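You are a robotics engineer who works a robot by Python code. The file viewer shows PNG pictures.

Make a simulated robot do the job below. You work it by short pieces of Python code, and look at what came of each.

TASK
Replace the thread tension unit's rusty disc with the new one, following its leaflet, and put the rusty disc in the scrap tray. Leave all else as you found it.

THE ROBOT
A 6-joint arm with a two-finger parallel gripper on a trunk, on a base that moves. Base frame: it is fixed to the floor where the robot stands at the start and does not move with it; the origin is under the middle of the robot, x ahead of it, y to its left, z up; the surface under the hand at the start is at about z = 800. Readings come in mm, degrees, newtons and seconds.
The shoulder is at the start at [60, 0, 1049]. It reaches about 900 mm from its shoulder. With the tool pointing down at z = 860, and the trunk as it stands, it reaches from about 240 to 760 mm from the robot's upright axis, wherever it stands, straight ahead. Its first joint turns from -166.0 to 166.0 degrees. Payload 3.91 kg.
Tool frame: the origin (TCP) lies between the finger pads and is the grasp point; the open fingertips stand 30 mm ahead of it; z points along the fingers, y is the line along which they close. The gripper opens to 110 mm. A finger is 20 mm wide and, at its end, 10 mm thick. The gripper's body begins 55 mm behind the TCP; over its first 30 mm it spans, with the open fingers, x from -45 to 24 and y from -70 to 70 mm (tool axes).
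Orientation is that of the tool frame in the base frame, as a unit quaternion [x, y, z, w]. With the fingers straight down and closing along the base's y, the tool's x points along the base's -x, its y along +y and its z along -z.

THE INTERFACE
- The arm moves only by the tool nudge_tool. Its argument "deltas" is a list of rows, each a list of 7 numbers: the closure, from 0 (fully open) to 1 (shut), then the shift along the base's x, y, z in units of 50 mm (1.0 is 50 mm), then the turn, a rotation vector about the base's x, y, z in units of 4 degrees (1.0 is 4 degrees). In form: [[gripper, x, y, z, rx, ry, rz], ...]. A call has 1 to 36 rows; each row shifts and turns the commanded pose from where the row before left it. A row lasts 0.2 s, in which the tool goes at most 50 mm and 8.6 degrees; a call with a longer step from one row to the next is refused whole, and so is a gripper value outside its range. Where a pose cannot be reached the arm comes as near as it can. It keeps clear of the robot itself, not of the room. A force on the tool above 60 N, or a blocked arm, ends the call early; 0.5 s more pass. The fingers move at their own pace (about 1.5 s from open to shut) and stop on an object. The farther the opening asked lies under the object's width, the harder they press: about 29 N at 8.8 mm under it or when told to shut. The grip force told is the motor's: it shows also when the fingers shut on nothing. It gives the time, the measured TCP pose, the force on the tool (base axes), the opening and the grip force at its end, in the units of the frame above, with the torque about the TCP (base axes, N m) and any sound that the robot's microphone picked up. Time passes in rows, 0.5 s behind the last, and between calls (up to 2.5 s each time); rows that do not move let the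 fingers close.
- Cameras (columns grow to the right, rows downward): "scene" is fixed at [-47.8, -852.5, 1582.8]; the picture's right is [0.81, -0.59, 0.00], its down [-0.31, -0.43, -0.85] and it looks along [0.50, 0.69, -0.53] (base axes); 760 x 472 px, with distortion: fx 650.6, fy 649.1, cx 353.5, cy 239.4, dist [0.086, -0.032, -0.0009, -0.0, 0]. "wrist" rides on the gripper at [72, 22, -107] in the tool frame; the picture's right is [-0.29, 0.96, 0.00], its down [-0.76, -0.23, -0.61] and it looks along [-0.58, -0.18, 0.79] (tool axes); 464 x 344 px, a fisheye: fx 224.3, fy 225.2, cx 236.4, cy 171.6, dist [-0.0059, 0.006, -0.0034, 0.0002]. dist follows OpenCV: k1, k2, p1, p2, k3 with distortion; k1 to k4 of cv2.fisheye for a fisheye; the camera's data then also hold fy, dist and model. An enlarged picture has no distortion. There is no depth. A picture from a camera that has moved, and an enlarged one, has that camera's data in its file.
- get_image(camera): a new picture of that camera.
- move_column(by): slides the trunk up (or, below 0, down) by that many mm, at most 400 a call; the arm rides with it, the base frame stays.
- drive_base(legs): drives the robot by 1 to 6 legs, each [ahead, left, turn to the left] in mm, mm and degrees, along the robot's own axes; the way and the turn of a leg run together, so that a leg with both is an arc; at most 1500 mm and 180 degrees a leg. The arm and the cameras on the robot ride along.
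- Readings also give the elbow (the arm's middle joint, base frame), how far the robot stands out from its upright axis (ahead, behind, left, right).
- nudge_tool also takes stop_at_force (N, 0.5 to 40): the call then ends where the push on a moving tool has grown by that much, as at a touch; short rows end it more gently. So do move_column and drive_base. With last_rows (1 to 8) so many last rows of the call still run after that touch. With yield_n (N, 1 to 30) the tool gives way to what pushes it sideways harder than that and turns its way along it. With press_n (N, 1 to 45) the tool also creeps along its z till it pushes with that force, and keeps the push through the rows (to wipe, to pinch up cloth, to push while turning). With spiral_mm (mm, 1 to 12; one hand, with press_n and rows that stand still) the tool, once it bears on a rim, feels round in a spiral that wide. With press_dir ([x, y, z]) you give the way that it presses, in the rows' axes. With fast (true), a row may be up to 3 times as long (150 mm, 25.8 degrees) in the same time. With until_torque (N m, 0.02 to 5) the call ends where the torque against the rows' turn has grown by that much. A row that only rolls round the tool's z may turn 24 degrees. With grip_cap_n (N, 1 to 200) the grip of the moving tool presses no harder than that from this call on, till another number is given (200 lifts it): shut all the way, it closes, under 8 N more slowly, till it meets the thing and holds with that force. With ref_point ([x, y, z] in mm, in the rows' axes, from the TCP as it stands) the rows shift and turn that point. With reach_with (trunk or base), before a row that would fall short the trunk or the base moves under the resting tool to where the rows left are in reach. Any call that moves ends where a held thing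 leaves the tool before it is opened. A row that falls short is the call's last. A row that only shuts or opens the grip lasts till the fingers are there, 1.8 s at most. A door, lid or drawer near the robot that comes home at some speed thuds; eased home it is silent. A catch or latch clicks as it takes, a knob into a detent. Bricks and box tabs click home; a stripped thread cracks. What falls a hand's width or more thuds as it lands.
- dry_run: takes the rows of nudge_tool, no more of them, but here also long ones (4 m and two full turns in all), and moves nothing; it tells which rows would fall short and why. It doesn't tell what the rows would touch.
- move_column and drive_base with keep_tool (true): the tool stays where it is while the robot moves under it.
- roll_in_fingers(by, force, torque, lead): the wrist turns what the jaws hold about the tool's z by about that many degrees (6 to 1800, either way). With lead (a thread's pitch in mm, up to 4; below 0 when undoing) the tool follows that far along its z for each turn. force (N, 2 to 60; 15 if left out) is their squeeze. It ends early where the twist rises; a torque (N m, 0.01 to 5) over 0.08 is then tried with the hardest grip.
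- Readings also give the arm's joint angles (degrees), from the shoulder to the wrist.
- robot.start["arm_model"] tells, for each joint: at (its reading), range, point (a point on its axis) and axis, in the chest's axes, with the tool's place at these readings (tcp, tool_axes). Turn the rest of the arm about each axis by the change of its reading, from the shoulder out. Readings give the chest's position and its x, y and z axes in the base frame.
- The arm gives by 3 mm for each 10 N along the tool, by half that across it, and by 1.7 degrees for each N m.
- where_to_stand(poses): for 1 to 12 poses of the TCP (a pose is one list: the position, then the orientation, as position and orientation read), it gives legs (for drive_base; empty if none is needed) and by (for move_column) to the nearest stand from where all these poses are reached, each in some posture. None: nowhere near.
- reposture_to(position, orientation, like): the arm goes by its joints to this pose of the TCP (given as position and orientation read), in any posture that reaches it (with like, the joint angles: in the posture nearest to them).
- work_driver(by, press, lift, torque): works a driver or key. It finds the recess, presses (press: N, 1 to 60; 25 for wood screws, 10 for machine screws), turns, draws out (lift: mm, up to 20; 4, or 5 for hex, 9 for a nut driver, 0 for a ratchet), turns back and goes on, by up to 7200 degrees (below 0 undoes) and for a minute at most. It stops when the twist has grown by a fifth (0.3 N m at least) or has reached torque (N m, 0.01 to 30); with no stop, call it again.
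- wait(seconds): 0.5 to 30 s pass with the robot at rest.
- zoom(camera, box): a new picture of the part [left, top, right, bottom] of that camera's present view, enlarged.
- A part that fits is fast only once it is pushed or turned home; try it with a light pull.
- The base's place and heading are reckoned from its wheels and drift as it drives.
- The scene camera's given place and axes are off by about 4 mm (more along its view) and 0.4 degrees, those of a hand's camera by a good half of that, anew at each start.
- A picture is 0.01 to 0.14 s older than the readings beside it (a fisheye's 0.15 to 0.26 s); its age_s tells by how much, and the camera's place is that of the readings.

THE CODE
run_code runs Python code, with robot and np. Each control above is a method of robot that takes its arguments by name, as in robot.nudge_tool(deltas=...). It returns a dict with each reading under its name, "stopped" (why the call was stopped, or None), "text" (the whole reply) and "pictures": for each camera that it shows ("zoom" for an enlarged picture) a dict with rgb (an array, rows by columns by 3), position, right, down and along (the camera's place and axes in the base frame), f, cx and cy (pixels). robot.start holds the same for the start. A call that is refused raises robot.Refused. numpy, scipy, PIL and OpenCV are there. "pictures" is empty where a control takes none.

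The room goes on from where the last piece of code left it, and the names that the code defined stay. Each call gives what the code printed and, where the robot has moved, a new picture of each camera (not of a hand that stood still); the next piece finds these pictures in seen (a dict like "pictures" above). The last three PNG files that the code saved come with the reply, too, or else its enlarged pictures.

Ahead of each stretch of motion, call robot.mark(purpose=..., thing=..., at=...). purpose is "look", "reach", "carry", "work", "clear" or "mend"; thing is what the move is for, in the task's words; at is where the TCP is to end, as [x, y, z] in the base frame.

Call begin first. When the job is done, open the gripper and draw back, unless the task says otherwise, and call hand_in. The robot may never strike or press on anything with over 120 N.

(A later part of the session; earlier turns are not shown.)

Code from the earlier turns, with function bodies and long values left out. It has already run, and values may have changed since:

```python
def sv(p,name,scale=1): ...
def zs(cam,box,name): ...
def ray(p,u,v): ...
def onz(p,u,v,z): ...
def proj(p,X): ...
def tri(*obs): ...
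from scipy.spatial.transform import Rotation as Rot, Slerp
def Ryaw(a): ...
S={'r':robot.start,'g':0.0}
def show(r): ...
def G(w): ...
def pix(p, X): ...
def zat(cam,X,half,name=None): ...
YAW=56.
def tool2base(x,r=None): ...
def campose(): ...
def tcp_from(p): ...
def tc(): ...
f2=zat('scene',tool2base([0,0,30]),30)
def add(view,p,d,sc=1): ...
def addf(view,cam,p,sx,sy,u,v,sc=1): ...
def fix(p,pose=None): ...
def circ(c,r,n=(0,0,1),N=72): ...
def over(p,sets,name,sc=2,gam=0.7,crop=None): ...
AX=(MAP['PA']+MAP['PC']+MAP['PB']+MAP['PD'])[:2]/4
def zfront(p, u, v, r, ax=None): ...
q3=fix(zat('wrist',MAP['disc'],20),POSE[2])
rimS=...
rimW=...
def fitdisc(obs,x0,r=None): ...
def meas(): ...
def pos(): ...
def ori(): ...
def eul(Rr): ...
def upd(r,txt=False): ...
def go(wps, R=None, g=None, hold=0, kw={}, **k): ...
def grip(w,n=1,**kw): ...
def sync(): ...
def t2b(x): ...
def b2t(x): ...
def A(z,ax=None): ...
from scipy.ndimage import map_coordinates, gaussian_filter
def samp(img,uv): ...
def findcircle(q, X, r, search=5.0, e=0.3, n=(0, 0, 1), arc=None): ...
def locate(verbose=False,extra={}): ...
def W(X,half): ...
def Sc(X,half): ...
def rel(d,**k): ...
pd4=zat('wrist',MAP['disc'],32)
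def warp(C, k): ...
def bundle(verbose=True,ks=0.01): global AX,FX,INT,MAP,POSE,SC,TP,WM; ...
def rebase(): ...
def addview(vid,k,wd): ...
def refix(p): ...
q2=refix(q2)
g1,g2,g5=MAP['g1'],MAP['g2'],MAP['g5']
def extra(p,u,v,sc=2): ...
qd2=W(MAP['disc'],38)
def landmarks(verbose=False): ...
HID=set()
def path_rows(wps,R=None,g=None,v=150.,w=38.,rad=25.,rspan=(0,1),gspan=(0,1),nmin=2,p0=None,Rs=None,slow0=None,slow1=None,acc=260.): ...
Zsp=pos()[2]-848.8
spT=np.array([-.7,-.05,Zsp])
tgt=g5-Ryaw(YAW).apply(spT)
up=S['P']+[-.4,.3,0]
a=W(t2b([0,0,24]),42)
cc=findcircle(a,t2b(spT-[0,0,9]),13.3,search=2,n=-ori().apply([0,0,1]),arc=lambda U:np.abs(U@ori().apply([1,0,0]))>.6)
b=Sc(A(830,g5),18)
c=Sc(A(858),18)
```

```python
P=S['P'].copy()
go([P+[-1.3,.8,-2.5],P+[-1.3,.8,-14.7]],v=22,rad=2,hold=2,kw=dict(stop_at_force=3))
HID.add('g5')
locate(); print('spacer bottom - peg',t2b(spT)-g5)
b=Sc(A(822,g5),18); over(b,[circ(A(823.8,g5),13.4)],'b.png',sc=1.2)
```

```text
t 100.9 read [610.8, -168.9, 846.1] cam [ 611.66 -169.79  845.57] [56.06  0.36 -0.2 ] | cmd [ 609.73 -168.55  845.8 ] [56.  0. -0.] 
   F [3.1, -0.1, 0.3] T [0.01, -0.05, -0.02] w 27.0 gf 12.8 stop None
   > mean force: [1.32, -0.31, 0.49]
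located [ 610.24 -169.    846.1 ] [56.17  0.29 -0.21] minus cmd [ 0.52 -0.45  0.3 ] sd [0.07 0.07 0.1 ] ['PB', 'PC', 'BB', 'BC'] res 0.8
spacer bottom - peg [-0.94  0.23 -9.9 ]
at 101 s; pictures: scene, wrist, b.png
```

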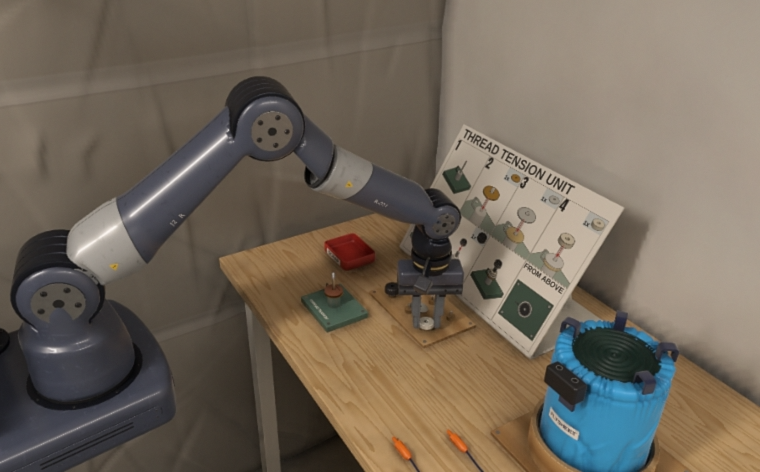

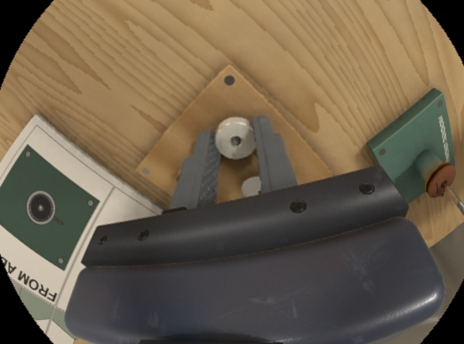

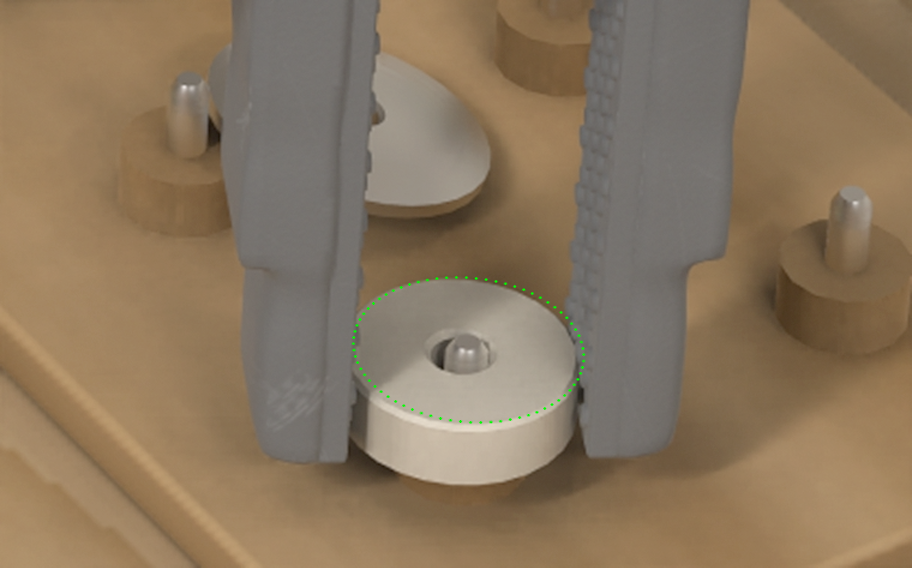

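```python
robot.mark(purpose='clear',thing='white spacer',at=[610.5,-169,885])
grip(39)
robot.mark(purpose='reach',thing='rusty disc',at=[509.3,-14.8,873.6])
go([A(902,S['P']),A(946,AX*.55+g5[:2]*.45),A(946),A(877)],g=G(47),v=135,rad=[30,35,24],gspan=(.2,.6),hold=2,slow1=(12,45))
locate()
a=W(A(850),44); over(a,[circ(A(847.3),18),circ(MAP['stud'],2,N=16)],'a.png')
b=Sc(A(852),18); over(b,[np.array([t2b([FX,y,30]) for y in np.arange(-24,25,3)])],'b.png',sc=1.5)
print(b2t(A(846.3)))
```

```text
t 101.5 read [610.3, -168.4, 846.0] cam [ 611.13 -169.29  845.5 ] [56.06  0.43 -0.2 ] | cmd [ 609.73 -168.55  845.8 ] [56.  0. -0.] 
   F [-0.2, -0.7, 0.4] T [-0.01, 0.0, 0.0] w 39.0 gf 0.1 stop None
   > mean force: [0.56, -0.15, 0.07]
t 105.2 read [509.8, -13.4, 877.8] cam [509.99 -13.67 877.14] [56.19 -0.08  0.06] | cmd [509.33 -14.76 877.  ] [56.  0. -0.] 
   F [0.0, -0.4, -0.1] T [0.01, 0.0, 0.03] w 47.8 gf 0.1 stop None
   > mean force: [-0.02, -0.18, -0.09]
located [509.42 -13.98 876.61] [56.2  -0.07 -0.07] minus cmd [ 0.09  0.77 -0.39] sd [0.1  0.09 0.11] ['PA', 'PB', 'PC', 'PD', 'BB'] res 0.7
[ 0.68 -0.31 30.32]
at 105 s; pictures: scene, wrist, a.png, b.png
```

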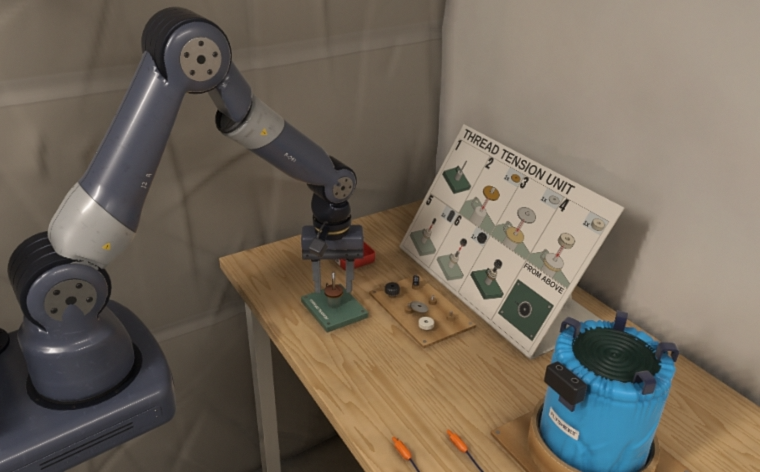

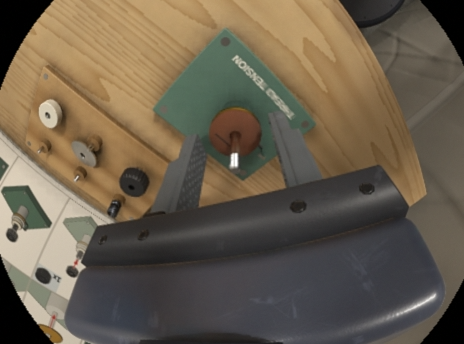

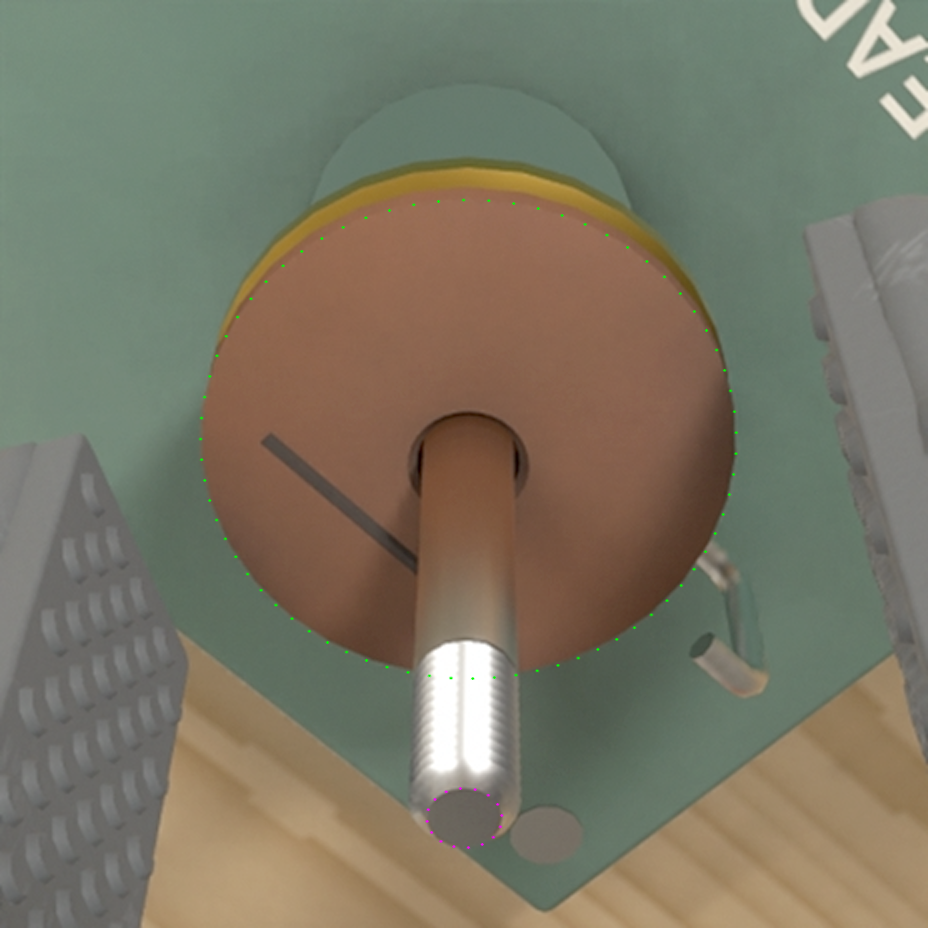

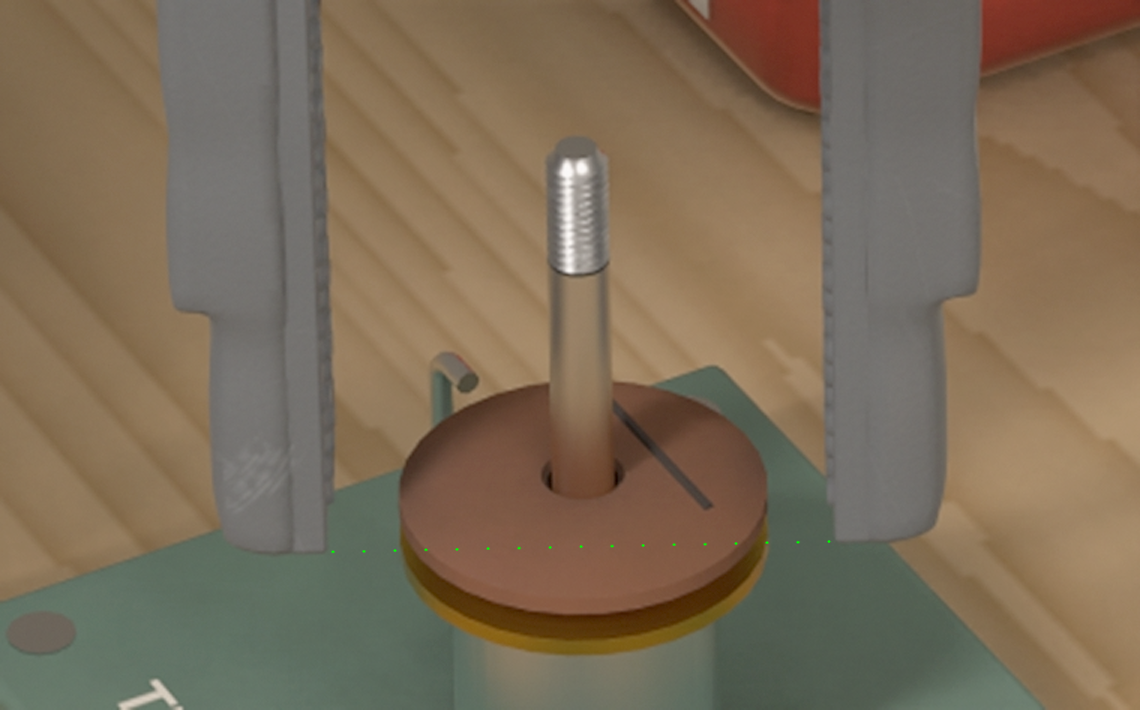

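```python
rel([0,-.5,-3.1],g=G(43))
grip(0,n=2,grip_cap_n=14)
locate(); print(b2t(A(846.3)))
a=W(A(850),44); over(a,[circ(A(847.3),18),circ(MAP['stud'],2,N=16)],'a.png')
b=Sc(A(852),18); over(b,[np.array([t2b([FX,y,30]) for y in np.arange(-24,25,3)])],'b.png',sc=1.5)
qt=Sc([645,125,812],30); over(qt,[circ([645,126,802],18),circ([645,126,821],36)],'c.png',sc=1.5)
for u,v in [(353,155),(590,90),(750,238),(520,315)]: print(onz(refix(f2),u,v,821))
```

```text
t 106.0 read [509.5, -14.5, 875.2] cam [509.03 -16.05 875.77] [56.29 -0.05 -0.09] | cmd [509.33 -15.26 873.9 ] [56.  0. -0.] 
   F [1.4, -0.2, 0.1] T [0.02, -0.01, 0.04] w 45.0 gf 0.1 stop None
t 106.9 read [509.7, -14.2, 875.5] cam [510.23 -14.6  874.34] [56.26  0.13 -0.15] | cmd [509.33 -15.26 873.9 ] [56.  0. -0.] 
   F [-0.5, -0.1, -1.4] T [-0.03, 0.01, 0.0] w 35.1 gf 11.9 stop None
   > mean force: [-0.2, -0.04, 0.03]
located [509.77 -14.88 874.77] [56.21  0.14 -0.14] minus cmd [0.43 0.38 0.87] sd [0.11 0.11 0.14] ['PA', 'PB', 'PC'] res 0.3
[ 0.05  0.41 28.47]
[613.97 176.3  821.  ]
[688.91 166.07 821.  ]
[678.76  76.65 821.  ]
[605.55  82.3  821.  ]
at 107 s; pictures: scene, wrist, a.png, b.png, c.png
```

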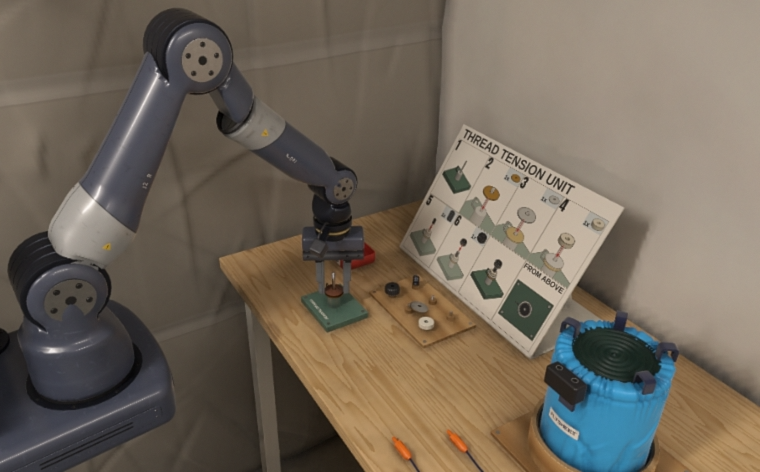

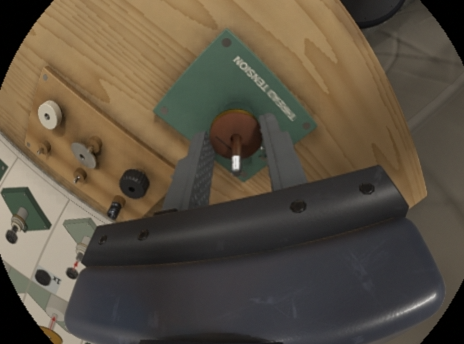

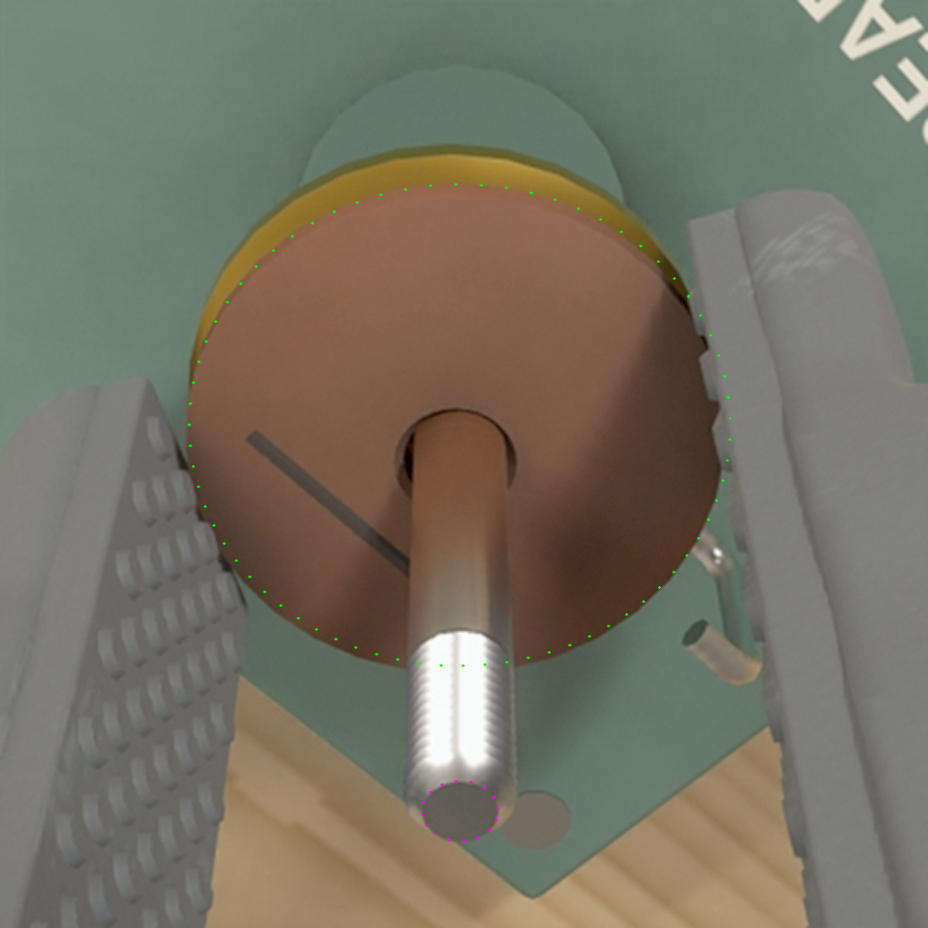

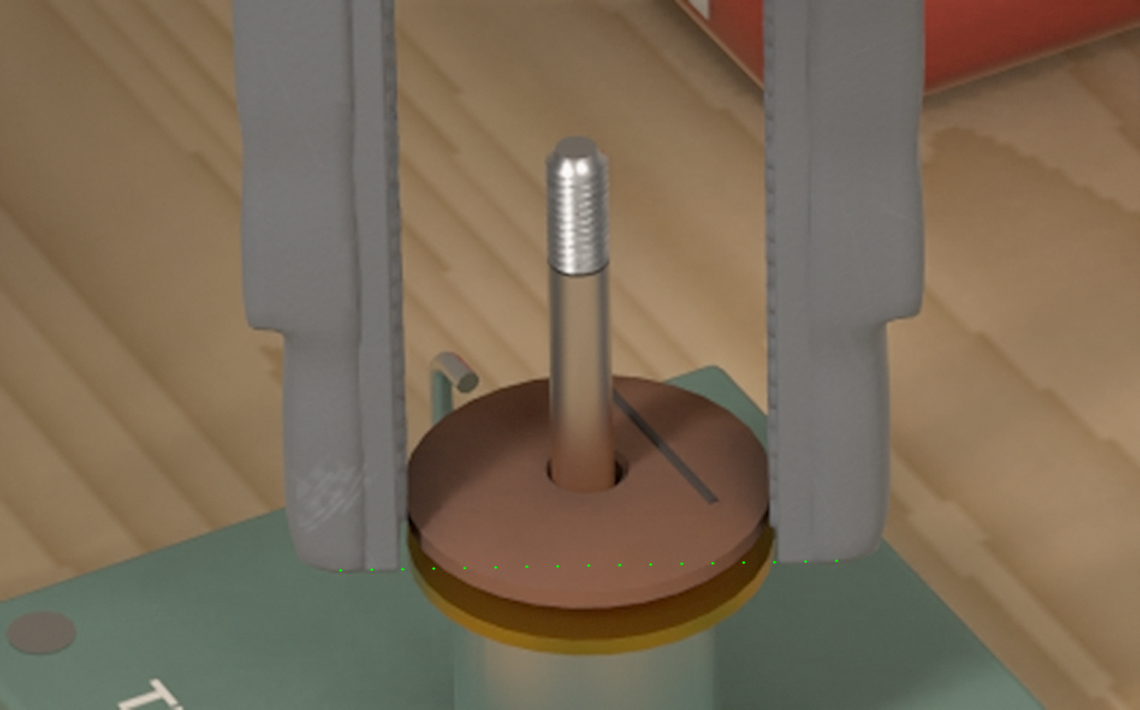

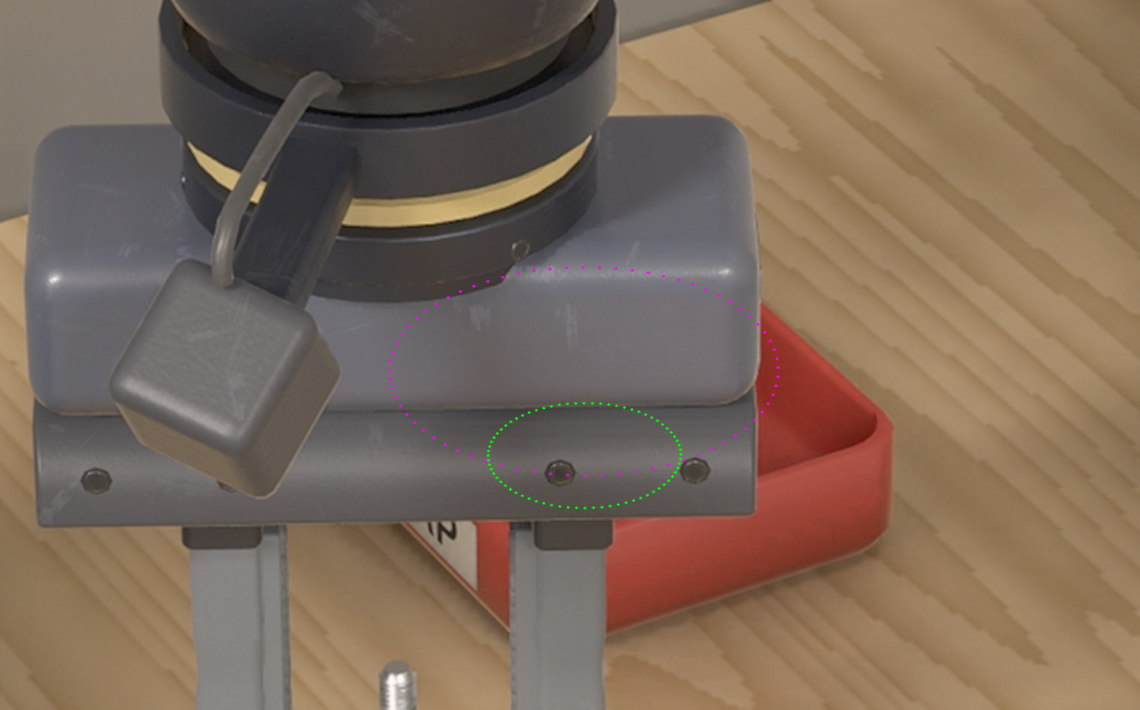

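```python
TR=np.array([646.8,125.3,802])
robot.mark(purpose='carry',thing='rusty disc, to the scrap tray',at=[646.8,125.3,834])
up=S['P']+[-.3,.1,0]
go([A(948,up),A(938,(AX*.3+TR[:2]*.7)),A(900,TR),A(842,TR)],Ryaw(-6),v=130,rad=[22,35,28],hold=2,slow0=(47,35),slow1=(20,50),rspan=(.16,.85))
locate()
a=W(t2b([0,0,30]),75); over(a,[circ(t2b([0,0,27.2]),18)],'a.png')
b=Sc(TR+[0,0,15],30); over(b,[],'b.png',sc=1.2)
c=Sc(A(852),18); over(c,[circ(A(842.25),18)],'c.png',sc=1.2)
```

```text
t 111.8 read [647.5, 126.3, 843.2] cam [648.75 127.1  842.71] [-5.84  0.34  0.15] | cmd [646.8 125.3 842. ] [-6.  0. -0.] 
   F [-0.3, 0.1, -0.7] T [0.03, -0.03, 0.01] w 35.1 gf 12.4 stop None
   > mean force: [-0.11, 0.16, -0.3]
located [647.8  126.73 842.63] [-5.88  0.29  0.11] minus cmd [1.   1.43 0.63] sd [0.18 0.26 0.37] ['PC', 'PD', 'BA'] res 0.7
at 112 s; pictures: scene, wrist, a.png, b.png, c.png
```

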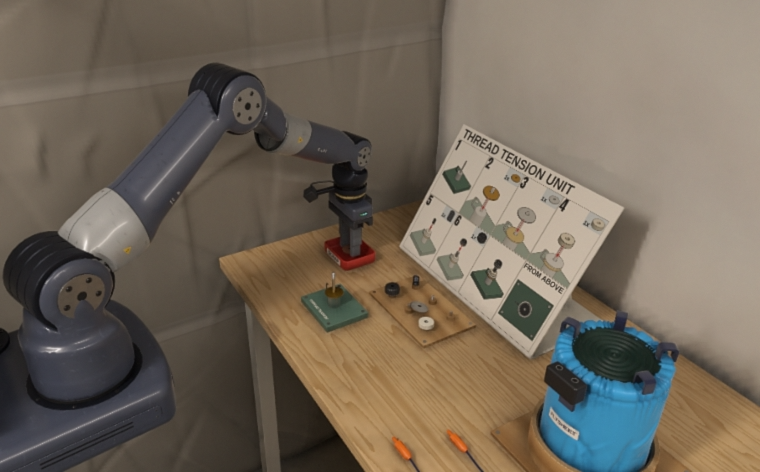

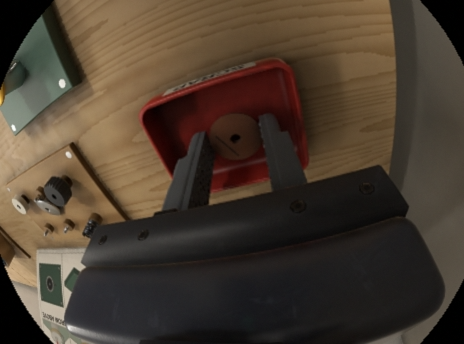

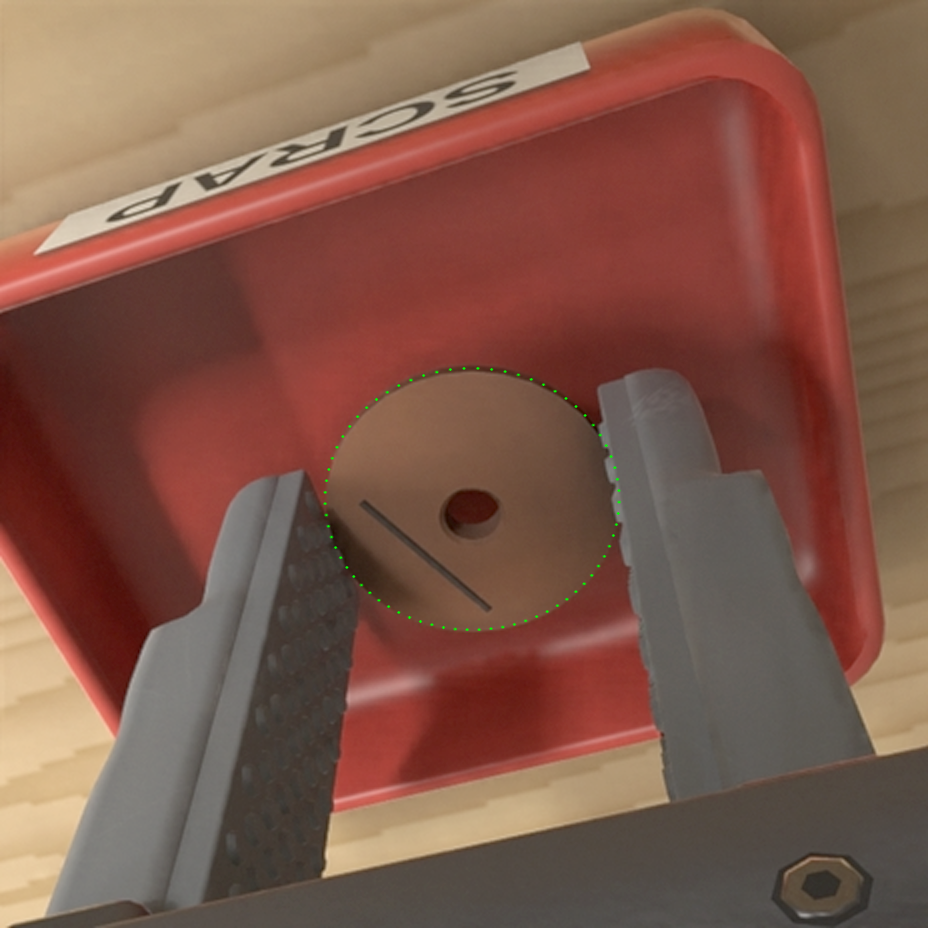

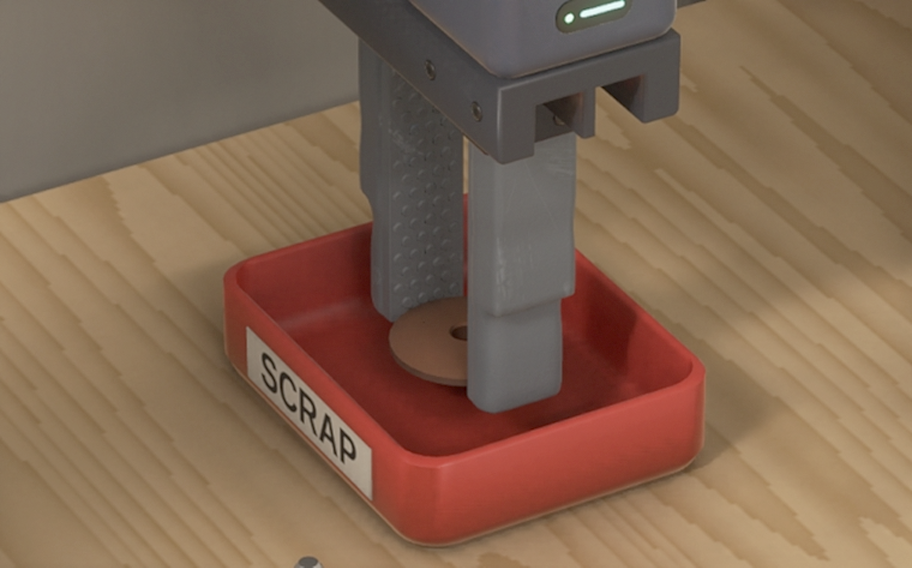

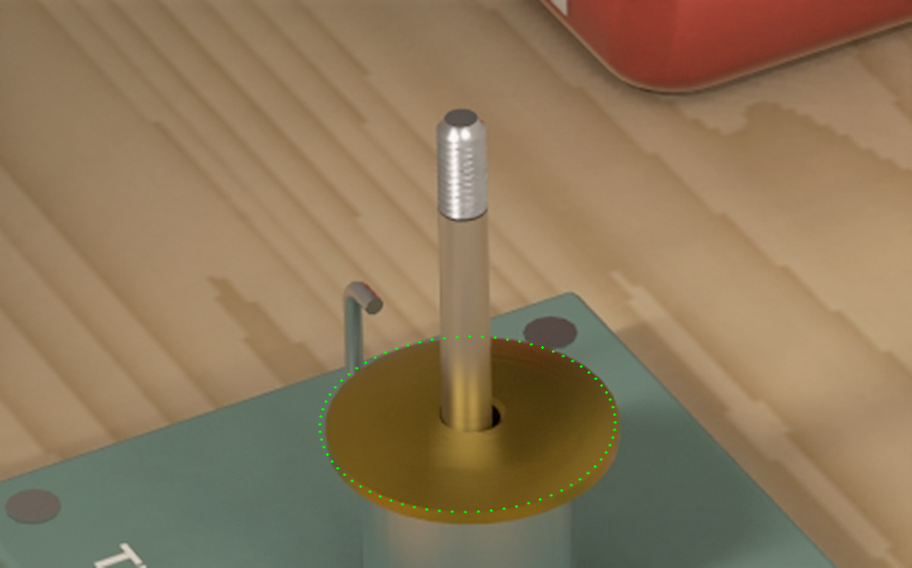

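```python
r=rel([0,0,-9.5],v=20,kw=dict(stop_at_force=3))
if r['stopped']: locate(); rebase()
robot.mark(purpose='clear',thing='rusty disc',at=[646.8,125.3,890])
grip(45)
q3=fix(q3 | {'position':np.zeros(3)},POSE[2]); qd=fix(pd4,POSE[5])
rim4=[(280,330),(297,262),(340,215),(385,190),(440,178),(520,186),(600,222),(680,282),(735,342),(800,435),(828,500),(840,575),(830,660),(790,718),(735,750),(665,759),(600,750)]
rim5=[(259,380),(262,310),(287,220),(320,169),(357,133),(402,110),(450,99),(500,104),(548,121),(595,152),(640,197),(676,250),(706,311),(727,375),(735,440),(733,510),(720,570),(700,620),(665,660),(625,695),(578,714),(528,720),(480,714),(430,690),(380,657),(338,610),(302,558),(277,500),(264,440)]
rimS2=[p for p in rimS if not(p[0]>600 and p[1]<690)]
dc,dn=fitdisc([(q2,rimS2),(q3,rimW[:13]),(qd,rim4),(qd2,rim5)],[*MAP['disc'],.3,-.1,18])
print(MAP['disc']-dc,(MAP['disc']-dc)@dn)
over(q2,[circ(dc,18,dn),circ(dc-2*dn,18,dn),circ(MAP['disc'],4,dn,24)],'a.png',sc=1.5)
over(qd,[circ(dc,18,dn),circ(dc-2*dn,18,dn),circ(MAP['disc'],4,dn,24)],'b.png')
```

```text
t 112.7 read [647.6, 125.8, 833.4] cam [648.81 124.54 834.22] [-5.88  0.19  0.09] | cmd [646.8 125.3 832.5] [-6.  0. -0.] 
   F [0.7, 0.5, 0.2] T [0.0, -0.04, 0.03] w 35.1 gf 12.1 stop None
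t 113.3 read [647.2, 125.9, 834.2] cam [648.26 124.88 834.23] [-5.89  0.21  0.01] | cmd [646.8 125.3 832.5] [-6.  0. -0.] 
   F [-1.1, 0.2, 2.5] T [0.01, -0.01, 0.03] w 45.3 gf 0.0 stop None
   > mean force: [-0.37, 0.36, 1.64]
centre [ 637.18 -118.29  814.66] n [0.257, -0.094, 0.962] tilt 15.9100680498106 az -20.164125868867075 r 18.050475843750537 rms 0.13305334592198584
[ 0.29 -0.25  1.55] 1.5846739011564337
at 113 s; pictures: scene, wrist, a.png, b.png
```

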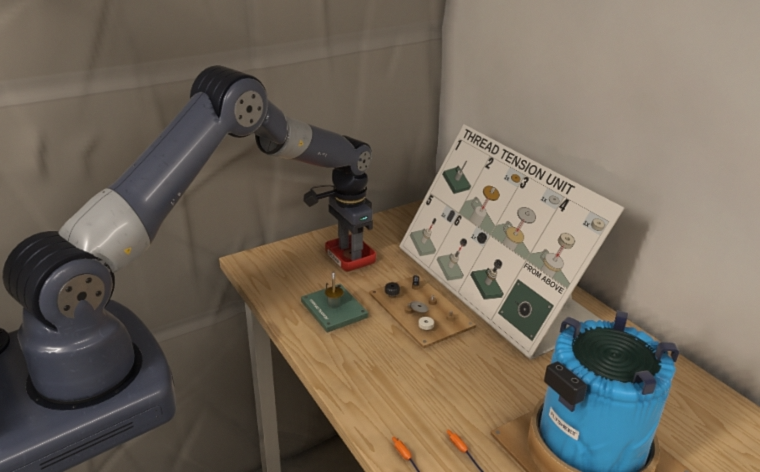

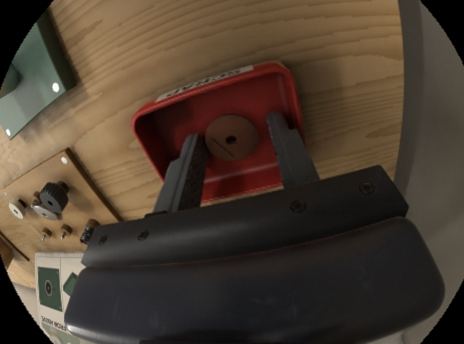

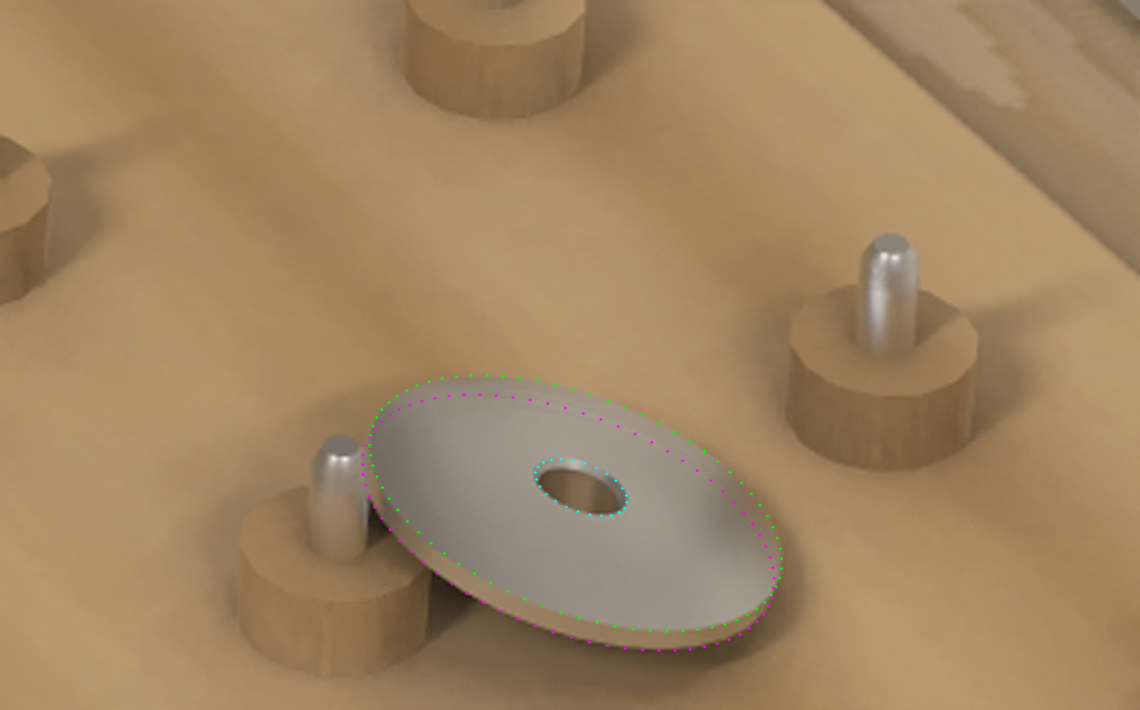

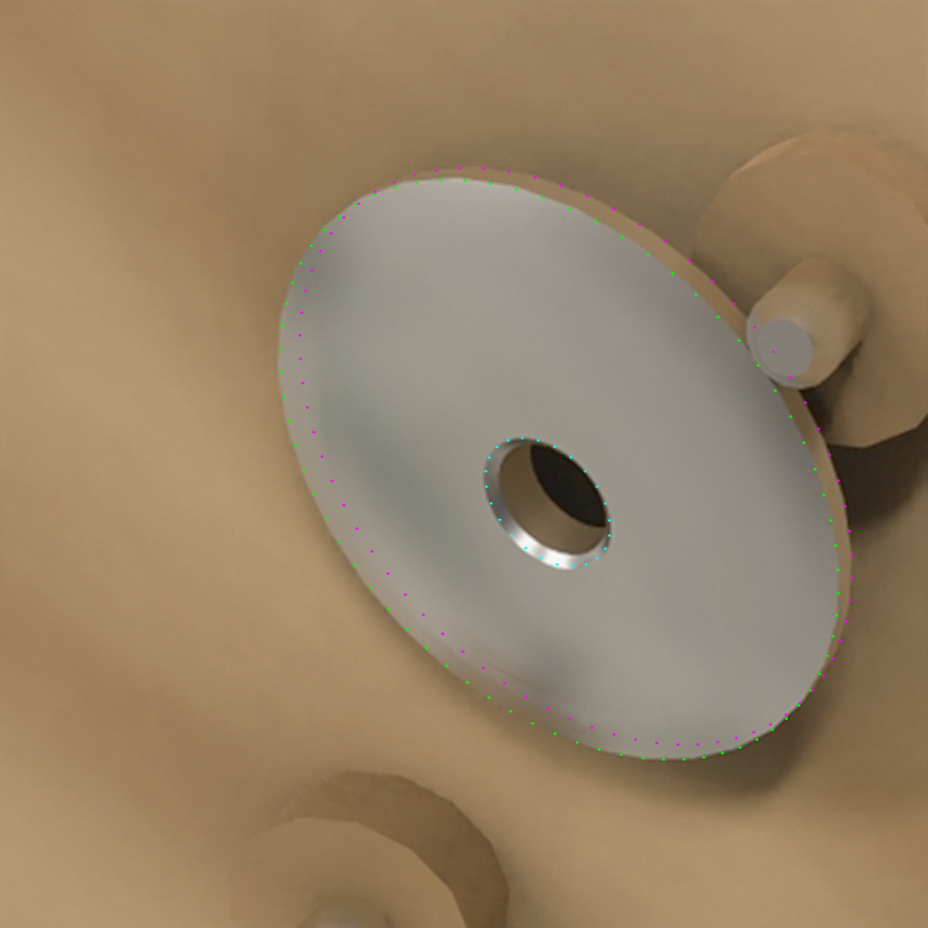

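```python
def edges(q,c,n,r=18,half=1.0,N=60,sel=None):
    img=gaussian_filter(q['rgb'].astype(float),(.7,.7,0)); U=circ([0,0,0],1,n,N); out=[]
    rr=np.arange(r-half,r+half,.02)
    for u in U:
        if sel is not None and not sel(u): continue
        uv=proj(q,c+rr[:,None]*u); col=samp(img,uv); s=(col[:,0]-col[:,2])/(col.sum(1)/3+1)
        lo,hi=s[:12].mean(),s[-12:].mean()
        if hi-lo<.2: continue
        k=np.argmax(s>(lo+hi)/2); out.append(tuple((uv[k]+.5)*2-.5))
    return out
for it in range(2):
    ob=[]
    for q in (q2,q3,qd,qd2):
        dirc=(q['position']-dc); dirc/=np.linalg.norm(dirc)
        sel=(lambda u,d=dirc: u@d>-.3) if dirc@dn<.6 else None
        ob.append((q,edges(q,dc,dn,sel=sel)))
    print([len(o[1]) for o in ob]); dc,dn=fitdisc(ob,[*dc,.3,-.1,18])
def Rdisc(n):
    az=np.degrees(np.arctan2(n[1],n[0])); ax=np.cross([0,0,1],n); ang=np.arcsin(np.linalg.norm(ax))
    return Rot.from_rotvec(ax/np.linalg.norm(ax)*ang)*Ryaw(az)
Rd=Rdisc(dn); dm=dc-dn*1.0; Pg=dm+27.5*dn; print(Pg,Rd.apply([0,0,1]))
wps=[A(895,TR),Pg+dn*62,Pg+dn*12]
rows=path_rows(wps,Rd,G(47),p0=S['P'],Rs=S['R'],v=140,rad=[30,30],rspan=(.15,.8))
print(robot.dry_run(deltas=[[float(x) for x in r] for r in rows])['text'])
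for sy in(1,-1):
  for sx in (10,-10):
    c_=Pg+Rd.apply([sx,sy*(23.5+11),30]); print(c_,[round(float(np.linalg.norm((c_-MAP[k])[:2])),1) for k in('g1','g2','g3','g4','g5','g6')])
print([Pg+Rd.apply([-45,y,z]) for y in(70,-70) for z in (-55,-120)])
```

```text
[33, 35, 57, 60]
centre [ 637.09 -118.32  814.77] n [0.251, -0.095, 0.963] tilt 15.575759423736331 az -20.818766590707114 r 18.039456371275996 rms 0.10036427955265408
[33, 35, 57, 60]
centre [ 637.09 -118.32  814.77] n [0.251, -0.096, 0.963] tilt 15.57190844172892 az -20.860335373039295 r 18.040436789546764 rms 0.09840390132875834
[ 643.74 -120.86  840.3 ] [-0.25  0.1  -0.96]
every row is in reach
[639.5  -82.32 814.09] [33.3, 45.7, 36.2, 47.8, 90.9, 96.0]
[657.5  -89.18 808.72] [49.7, 37.0, 45.7, 31.4, 92.0, 85.7]
[ 614.93 -146.8   814.09] [93.8, 108.6, 35.9, 65.3, 22.3, 59.0]
[ 632.93 -153.66  808.72] [100.8, 105.2, 45.5, 54.5, 26.3, 40.0]
[array([722.97, -76.14, 881.2 ]), array([739.28, -82.35, 943.82]), array([ 673.12, -206.96,  881.2 ]), array([ 689.42, -213.18,  943.82])]
at 113 s; pictures: scene, wrist
```

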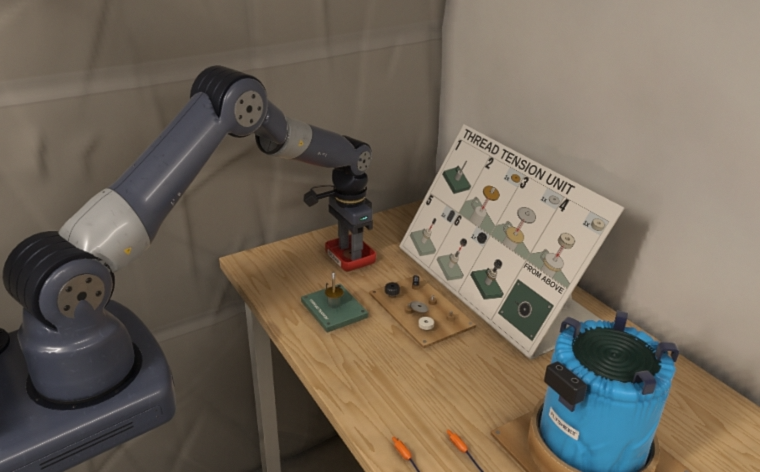

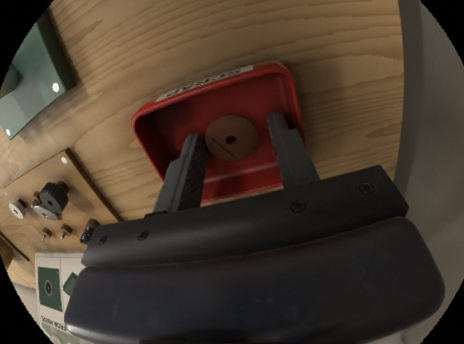

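```python
robot.mark(purpose='reach',thing='new disc',at=[round(float(x),1) for x in Pg])
go(wps,Rd,G(47),v=140,rad=[30,30],rspan=(.15,.8),hold=2,slow1=(15,45))
locate(); print('disc mid in tool',b2t(dm),'normal',ori().inv().apply(dn))
a=W(dm,50); over(a,[circ(dc,18,dn),circ(MAP['disc'],4,dn,24),np.array([t2b([FX,y,30]) for y in np.arange(-24,25,3)])],'a.png')
b=Sc(dm+[0,0,8],22); over(b,[circ(dc,18,dn)],'b.png',sc=1.5)
c=Sc(TR+[0,0,10],30); over(c,[],'c.png',sc=1)
```

```text
t 117.2 read [646.6, -120.2, 852.0] cam [ 646.32 -122.05  852.27] [-21.7   14.51   5.83] | cmd [ 646.75 -122.    851.86] [-21.58  14.53   5.67] 
   F [-0.3, -0.2, -0.1] T [-0.01, 0.0, -0.01] w 45.3 gf 0.0 stop None
   > mean force: [0.36, -0.03, -0.23]
located [ 646.3  -122.05  851.91] [-21.63  14.5    5.83] minus cmd [-0.45 -0.05  0.05] sd [0.07 0.06 0.09] ['BA', 'BB', 'BD', 'g3', 'g4'] res 1.6
disc mid in tool [-0.42  0.1  39.44] normal [ 0.  0. -1.]
at 117 s; pictures: scene, wrist, a.png, b.png, c.png
```

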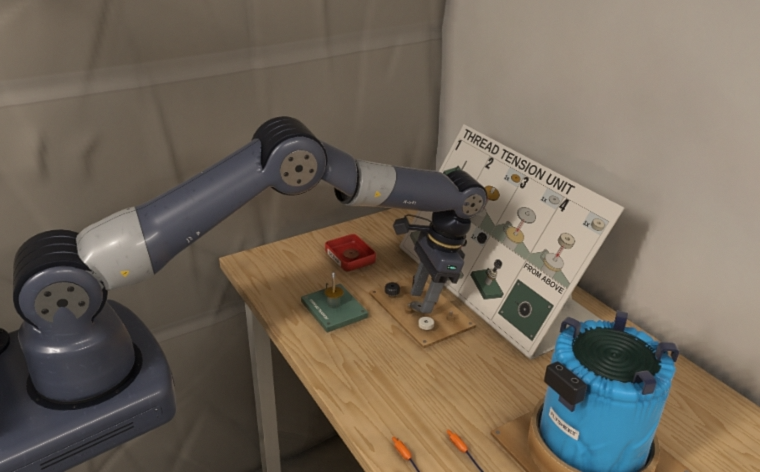

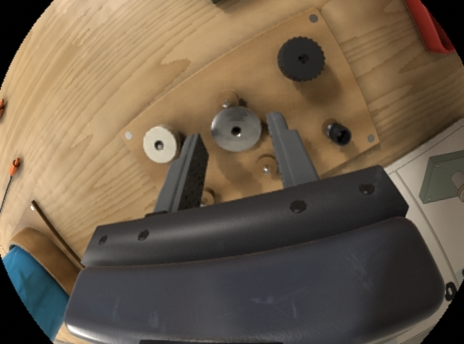

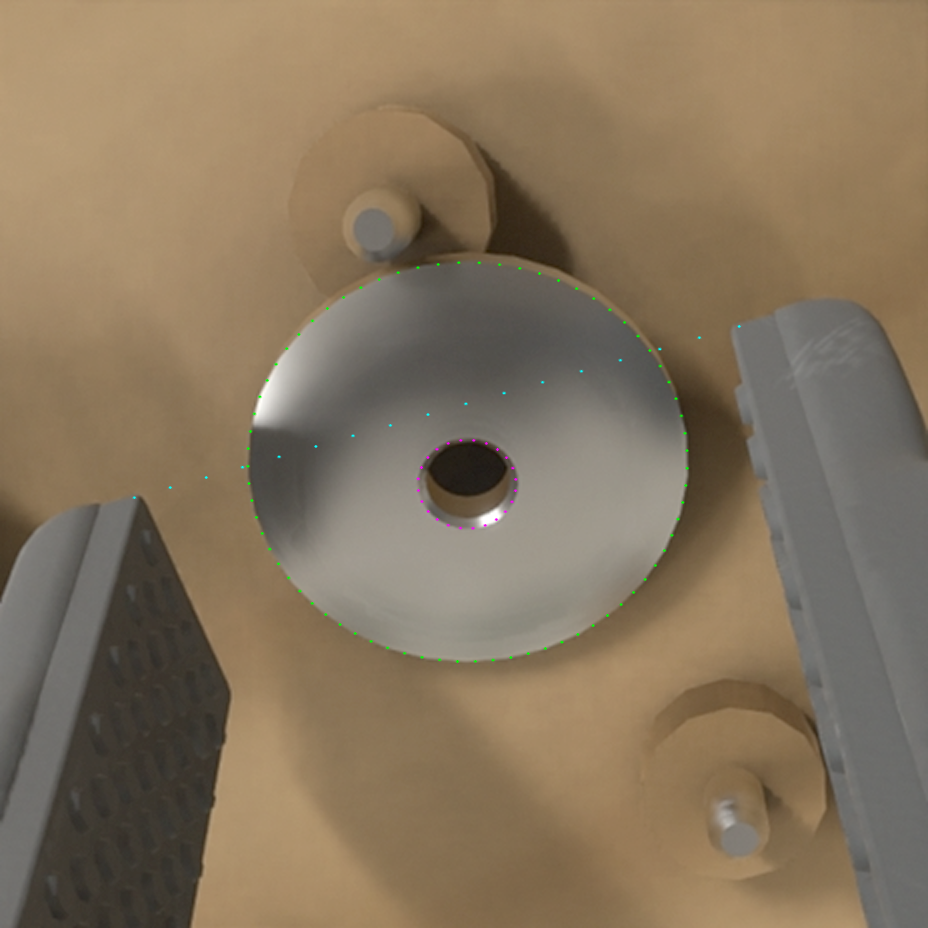

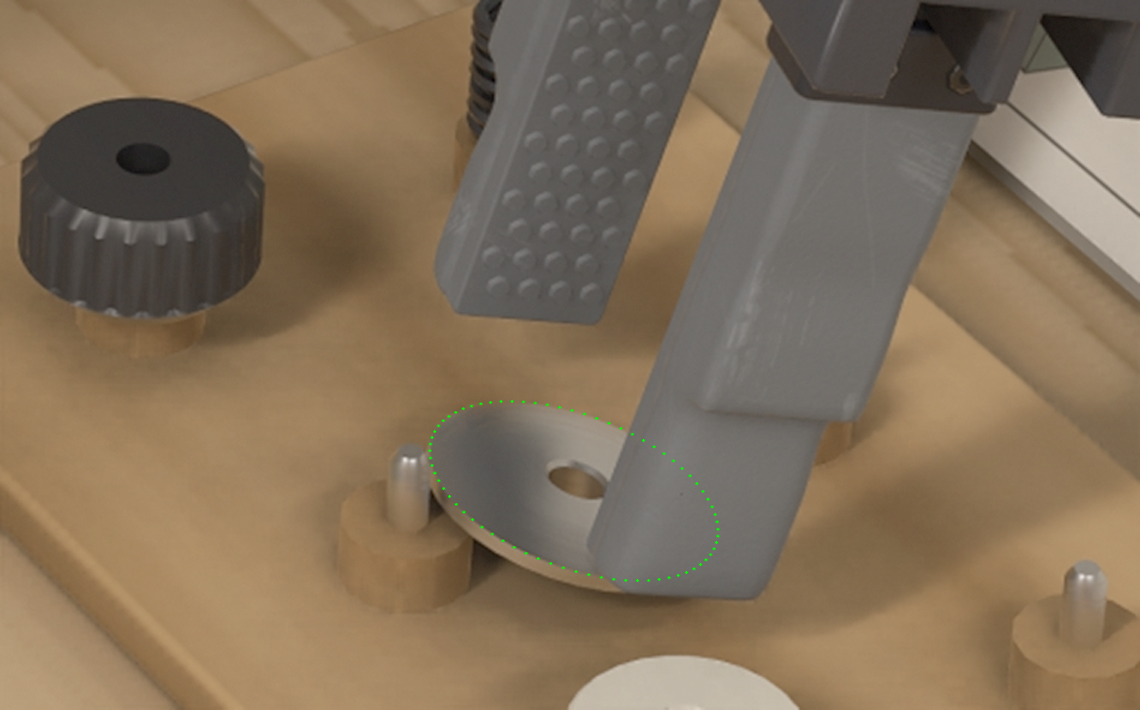

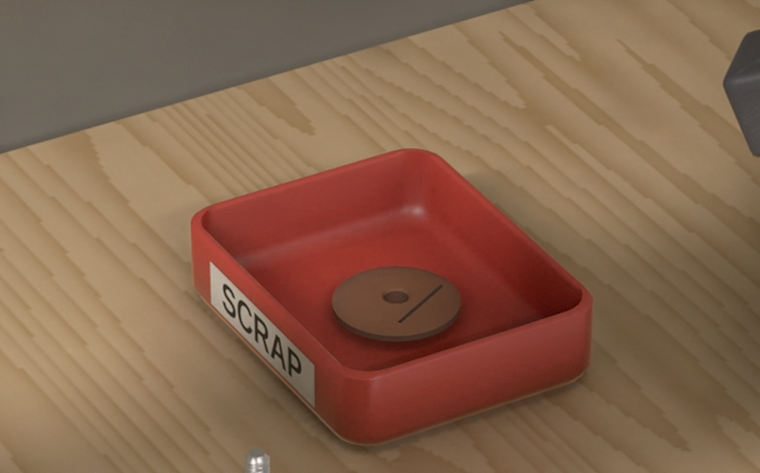

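```python
r=rel(ori().apply([-.25,0.05,12.1]),g=G(43),v=22,hold=2,kw=dict(stop_at_force=4))
locate(); print('disc mid in tool',b2t(dm),'normal',ori().inv().apply(dn),'low corner',t2b([-10,0,30])[2])
d_=b2t(dm)
if not r['stopped'] and 26.3<d_[2]<28.2 and abs(d_[1])<1.2:
    grip(0,n=2,grip_cap_n=16); locate()
a=W(dm,46); over(a,[circ(dc,18,dn),circ(MAP['disc'],4,dn,24)],'a.png')
b=Sc(dm+[0,0,8],22); over(b,[circ(dc,18,dn)],'b.png',sc=1.5)
```

```text
t 118.6 read [644.0, -119.3, 841.6] cam [ 644.06 -121.28  840.49] [-21.56  14.64   5.83] | cmd [ 643.96 -120.85  840.14] [-21.58  14.53   5.67] 
   F [0.7, 0.8, -0.3] T [-0.03, 0.0, -0.01] w 42.2 gf 0.0 stop None
   > mean force: [0.41, -0.39, 0.29]
located [ 643.97 -120.64  840.16] [-21.65  14.61   5.85] minus cmd [0.   0.21 0.03] sd [0.05 0.05 0.09] ['BA', 'BB', 'BD', 'g3', 'g4'] res 1.8
disc mid in tool [ 0.1  -0.35 27.41] normal [ 0.  0. -1.] low corner 808.5777315274343
t 119.8 read [644.2, -119.2, 841.9] cam [ 643.76 -120.38  840.86] [-21.64  14.71   5.83] | cmd [ 643.96 -120.85  840.14] [-21.58  14.53   5.67] 
   F [0.1, -0.2, 0.5] T [0.0, -0.01, -0.01] w 34.0 gf 13.4 stop None
   > mean force: [-0.15, -0.03, 0.28]
located [ 644.09 -120.9   840.87] [-21.65  14.69   5.79] minus cmd [ 0.13 -0.05  0.73] sd [0.05 0.06 0.09] ['BA', 'BB', 'BD', 'g3'] res 0.2
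at 120 s; pictures: scene, wrist, a.png, b.png
```

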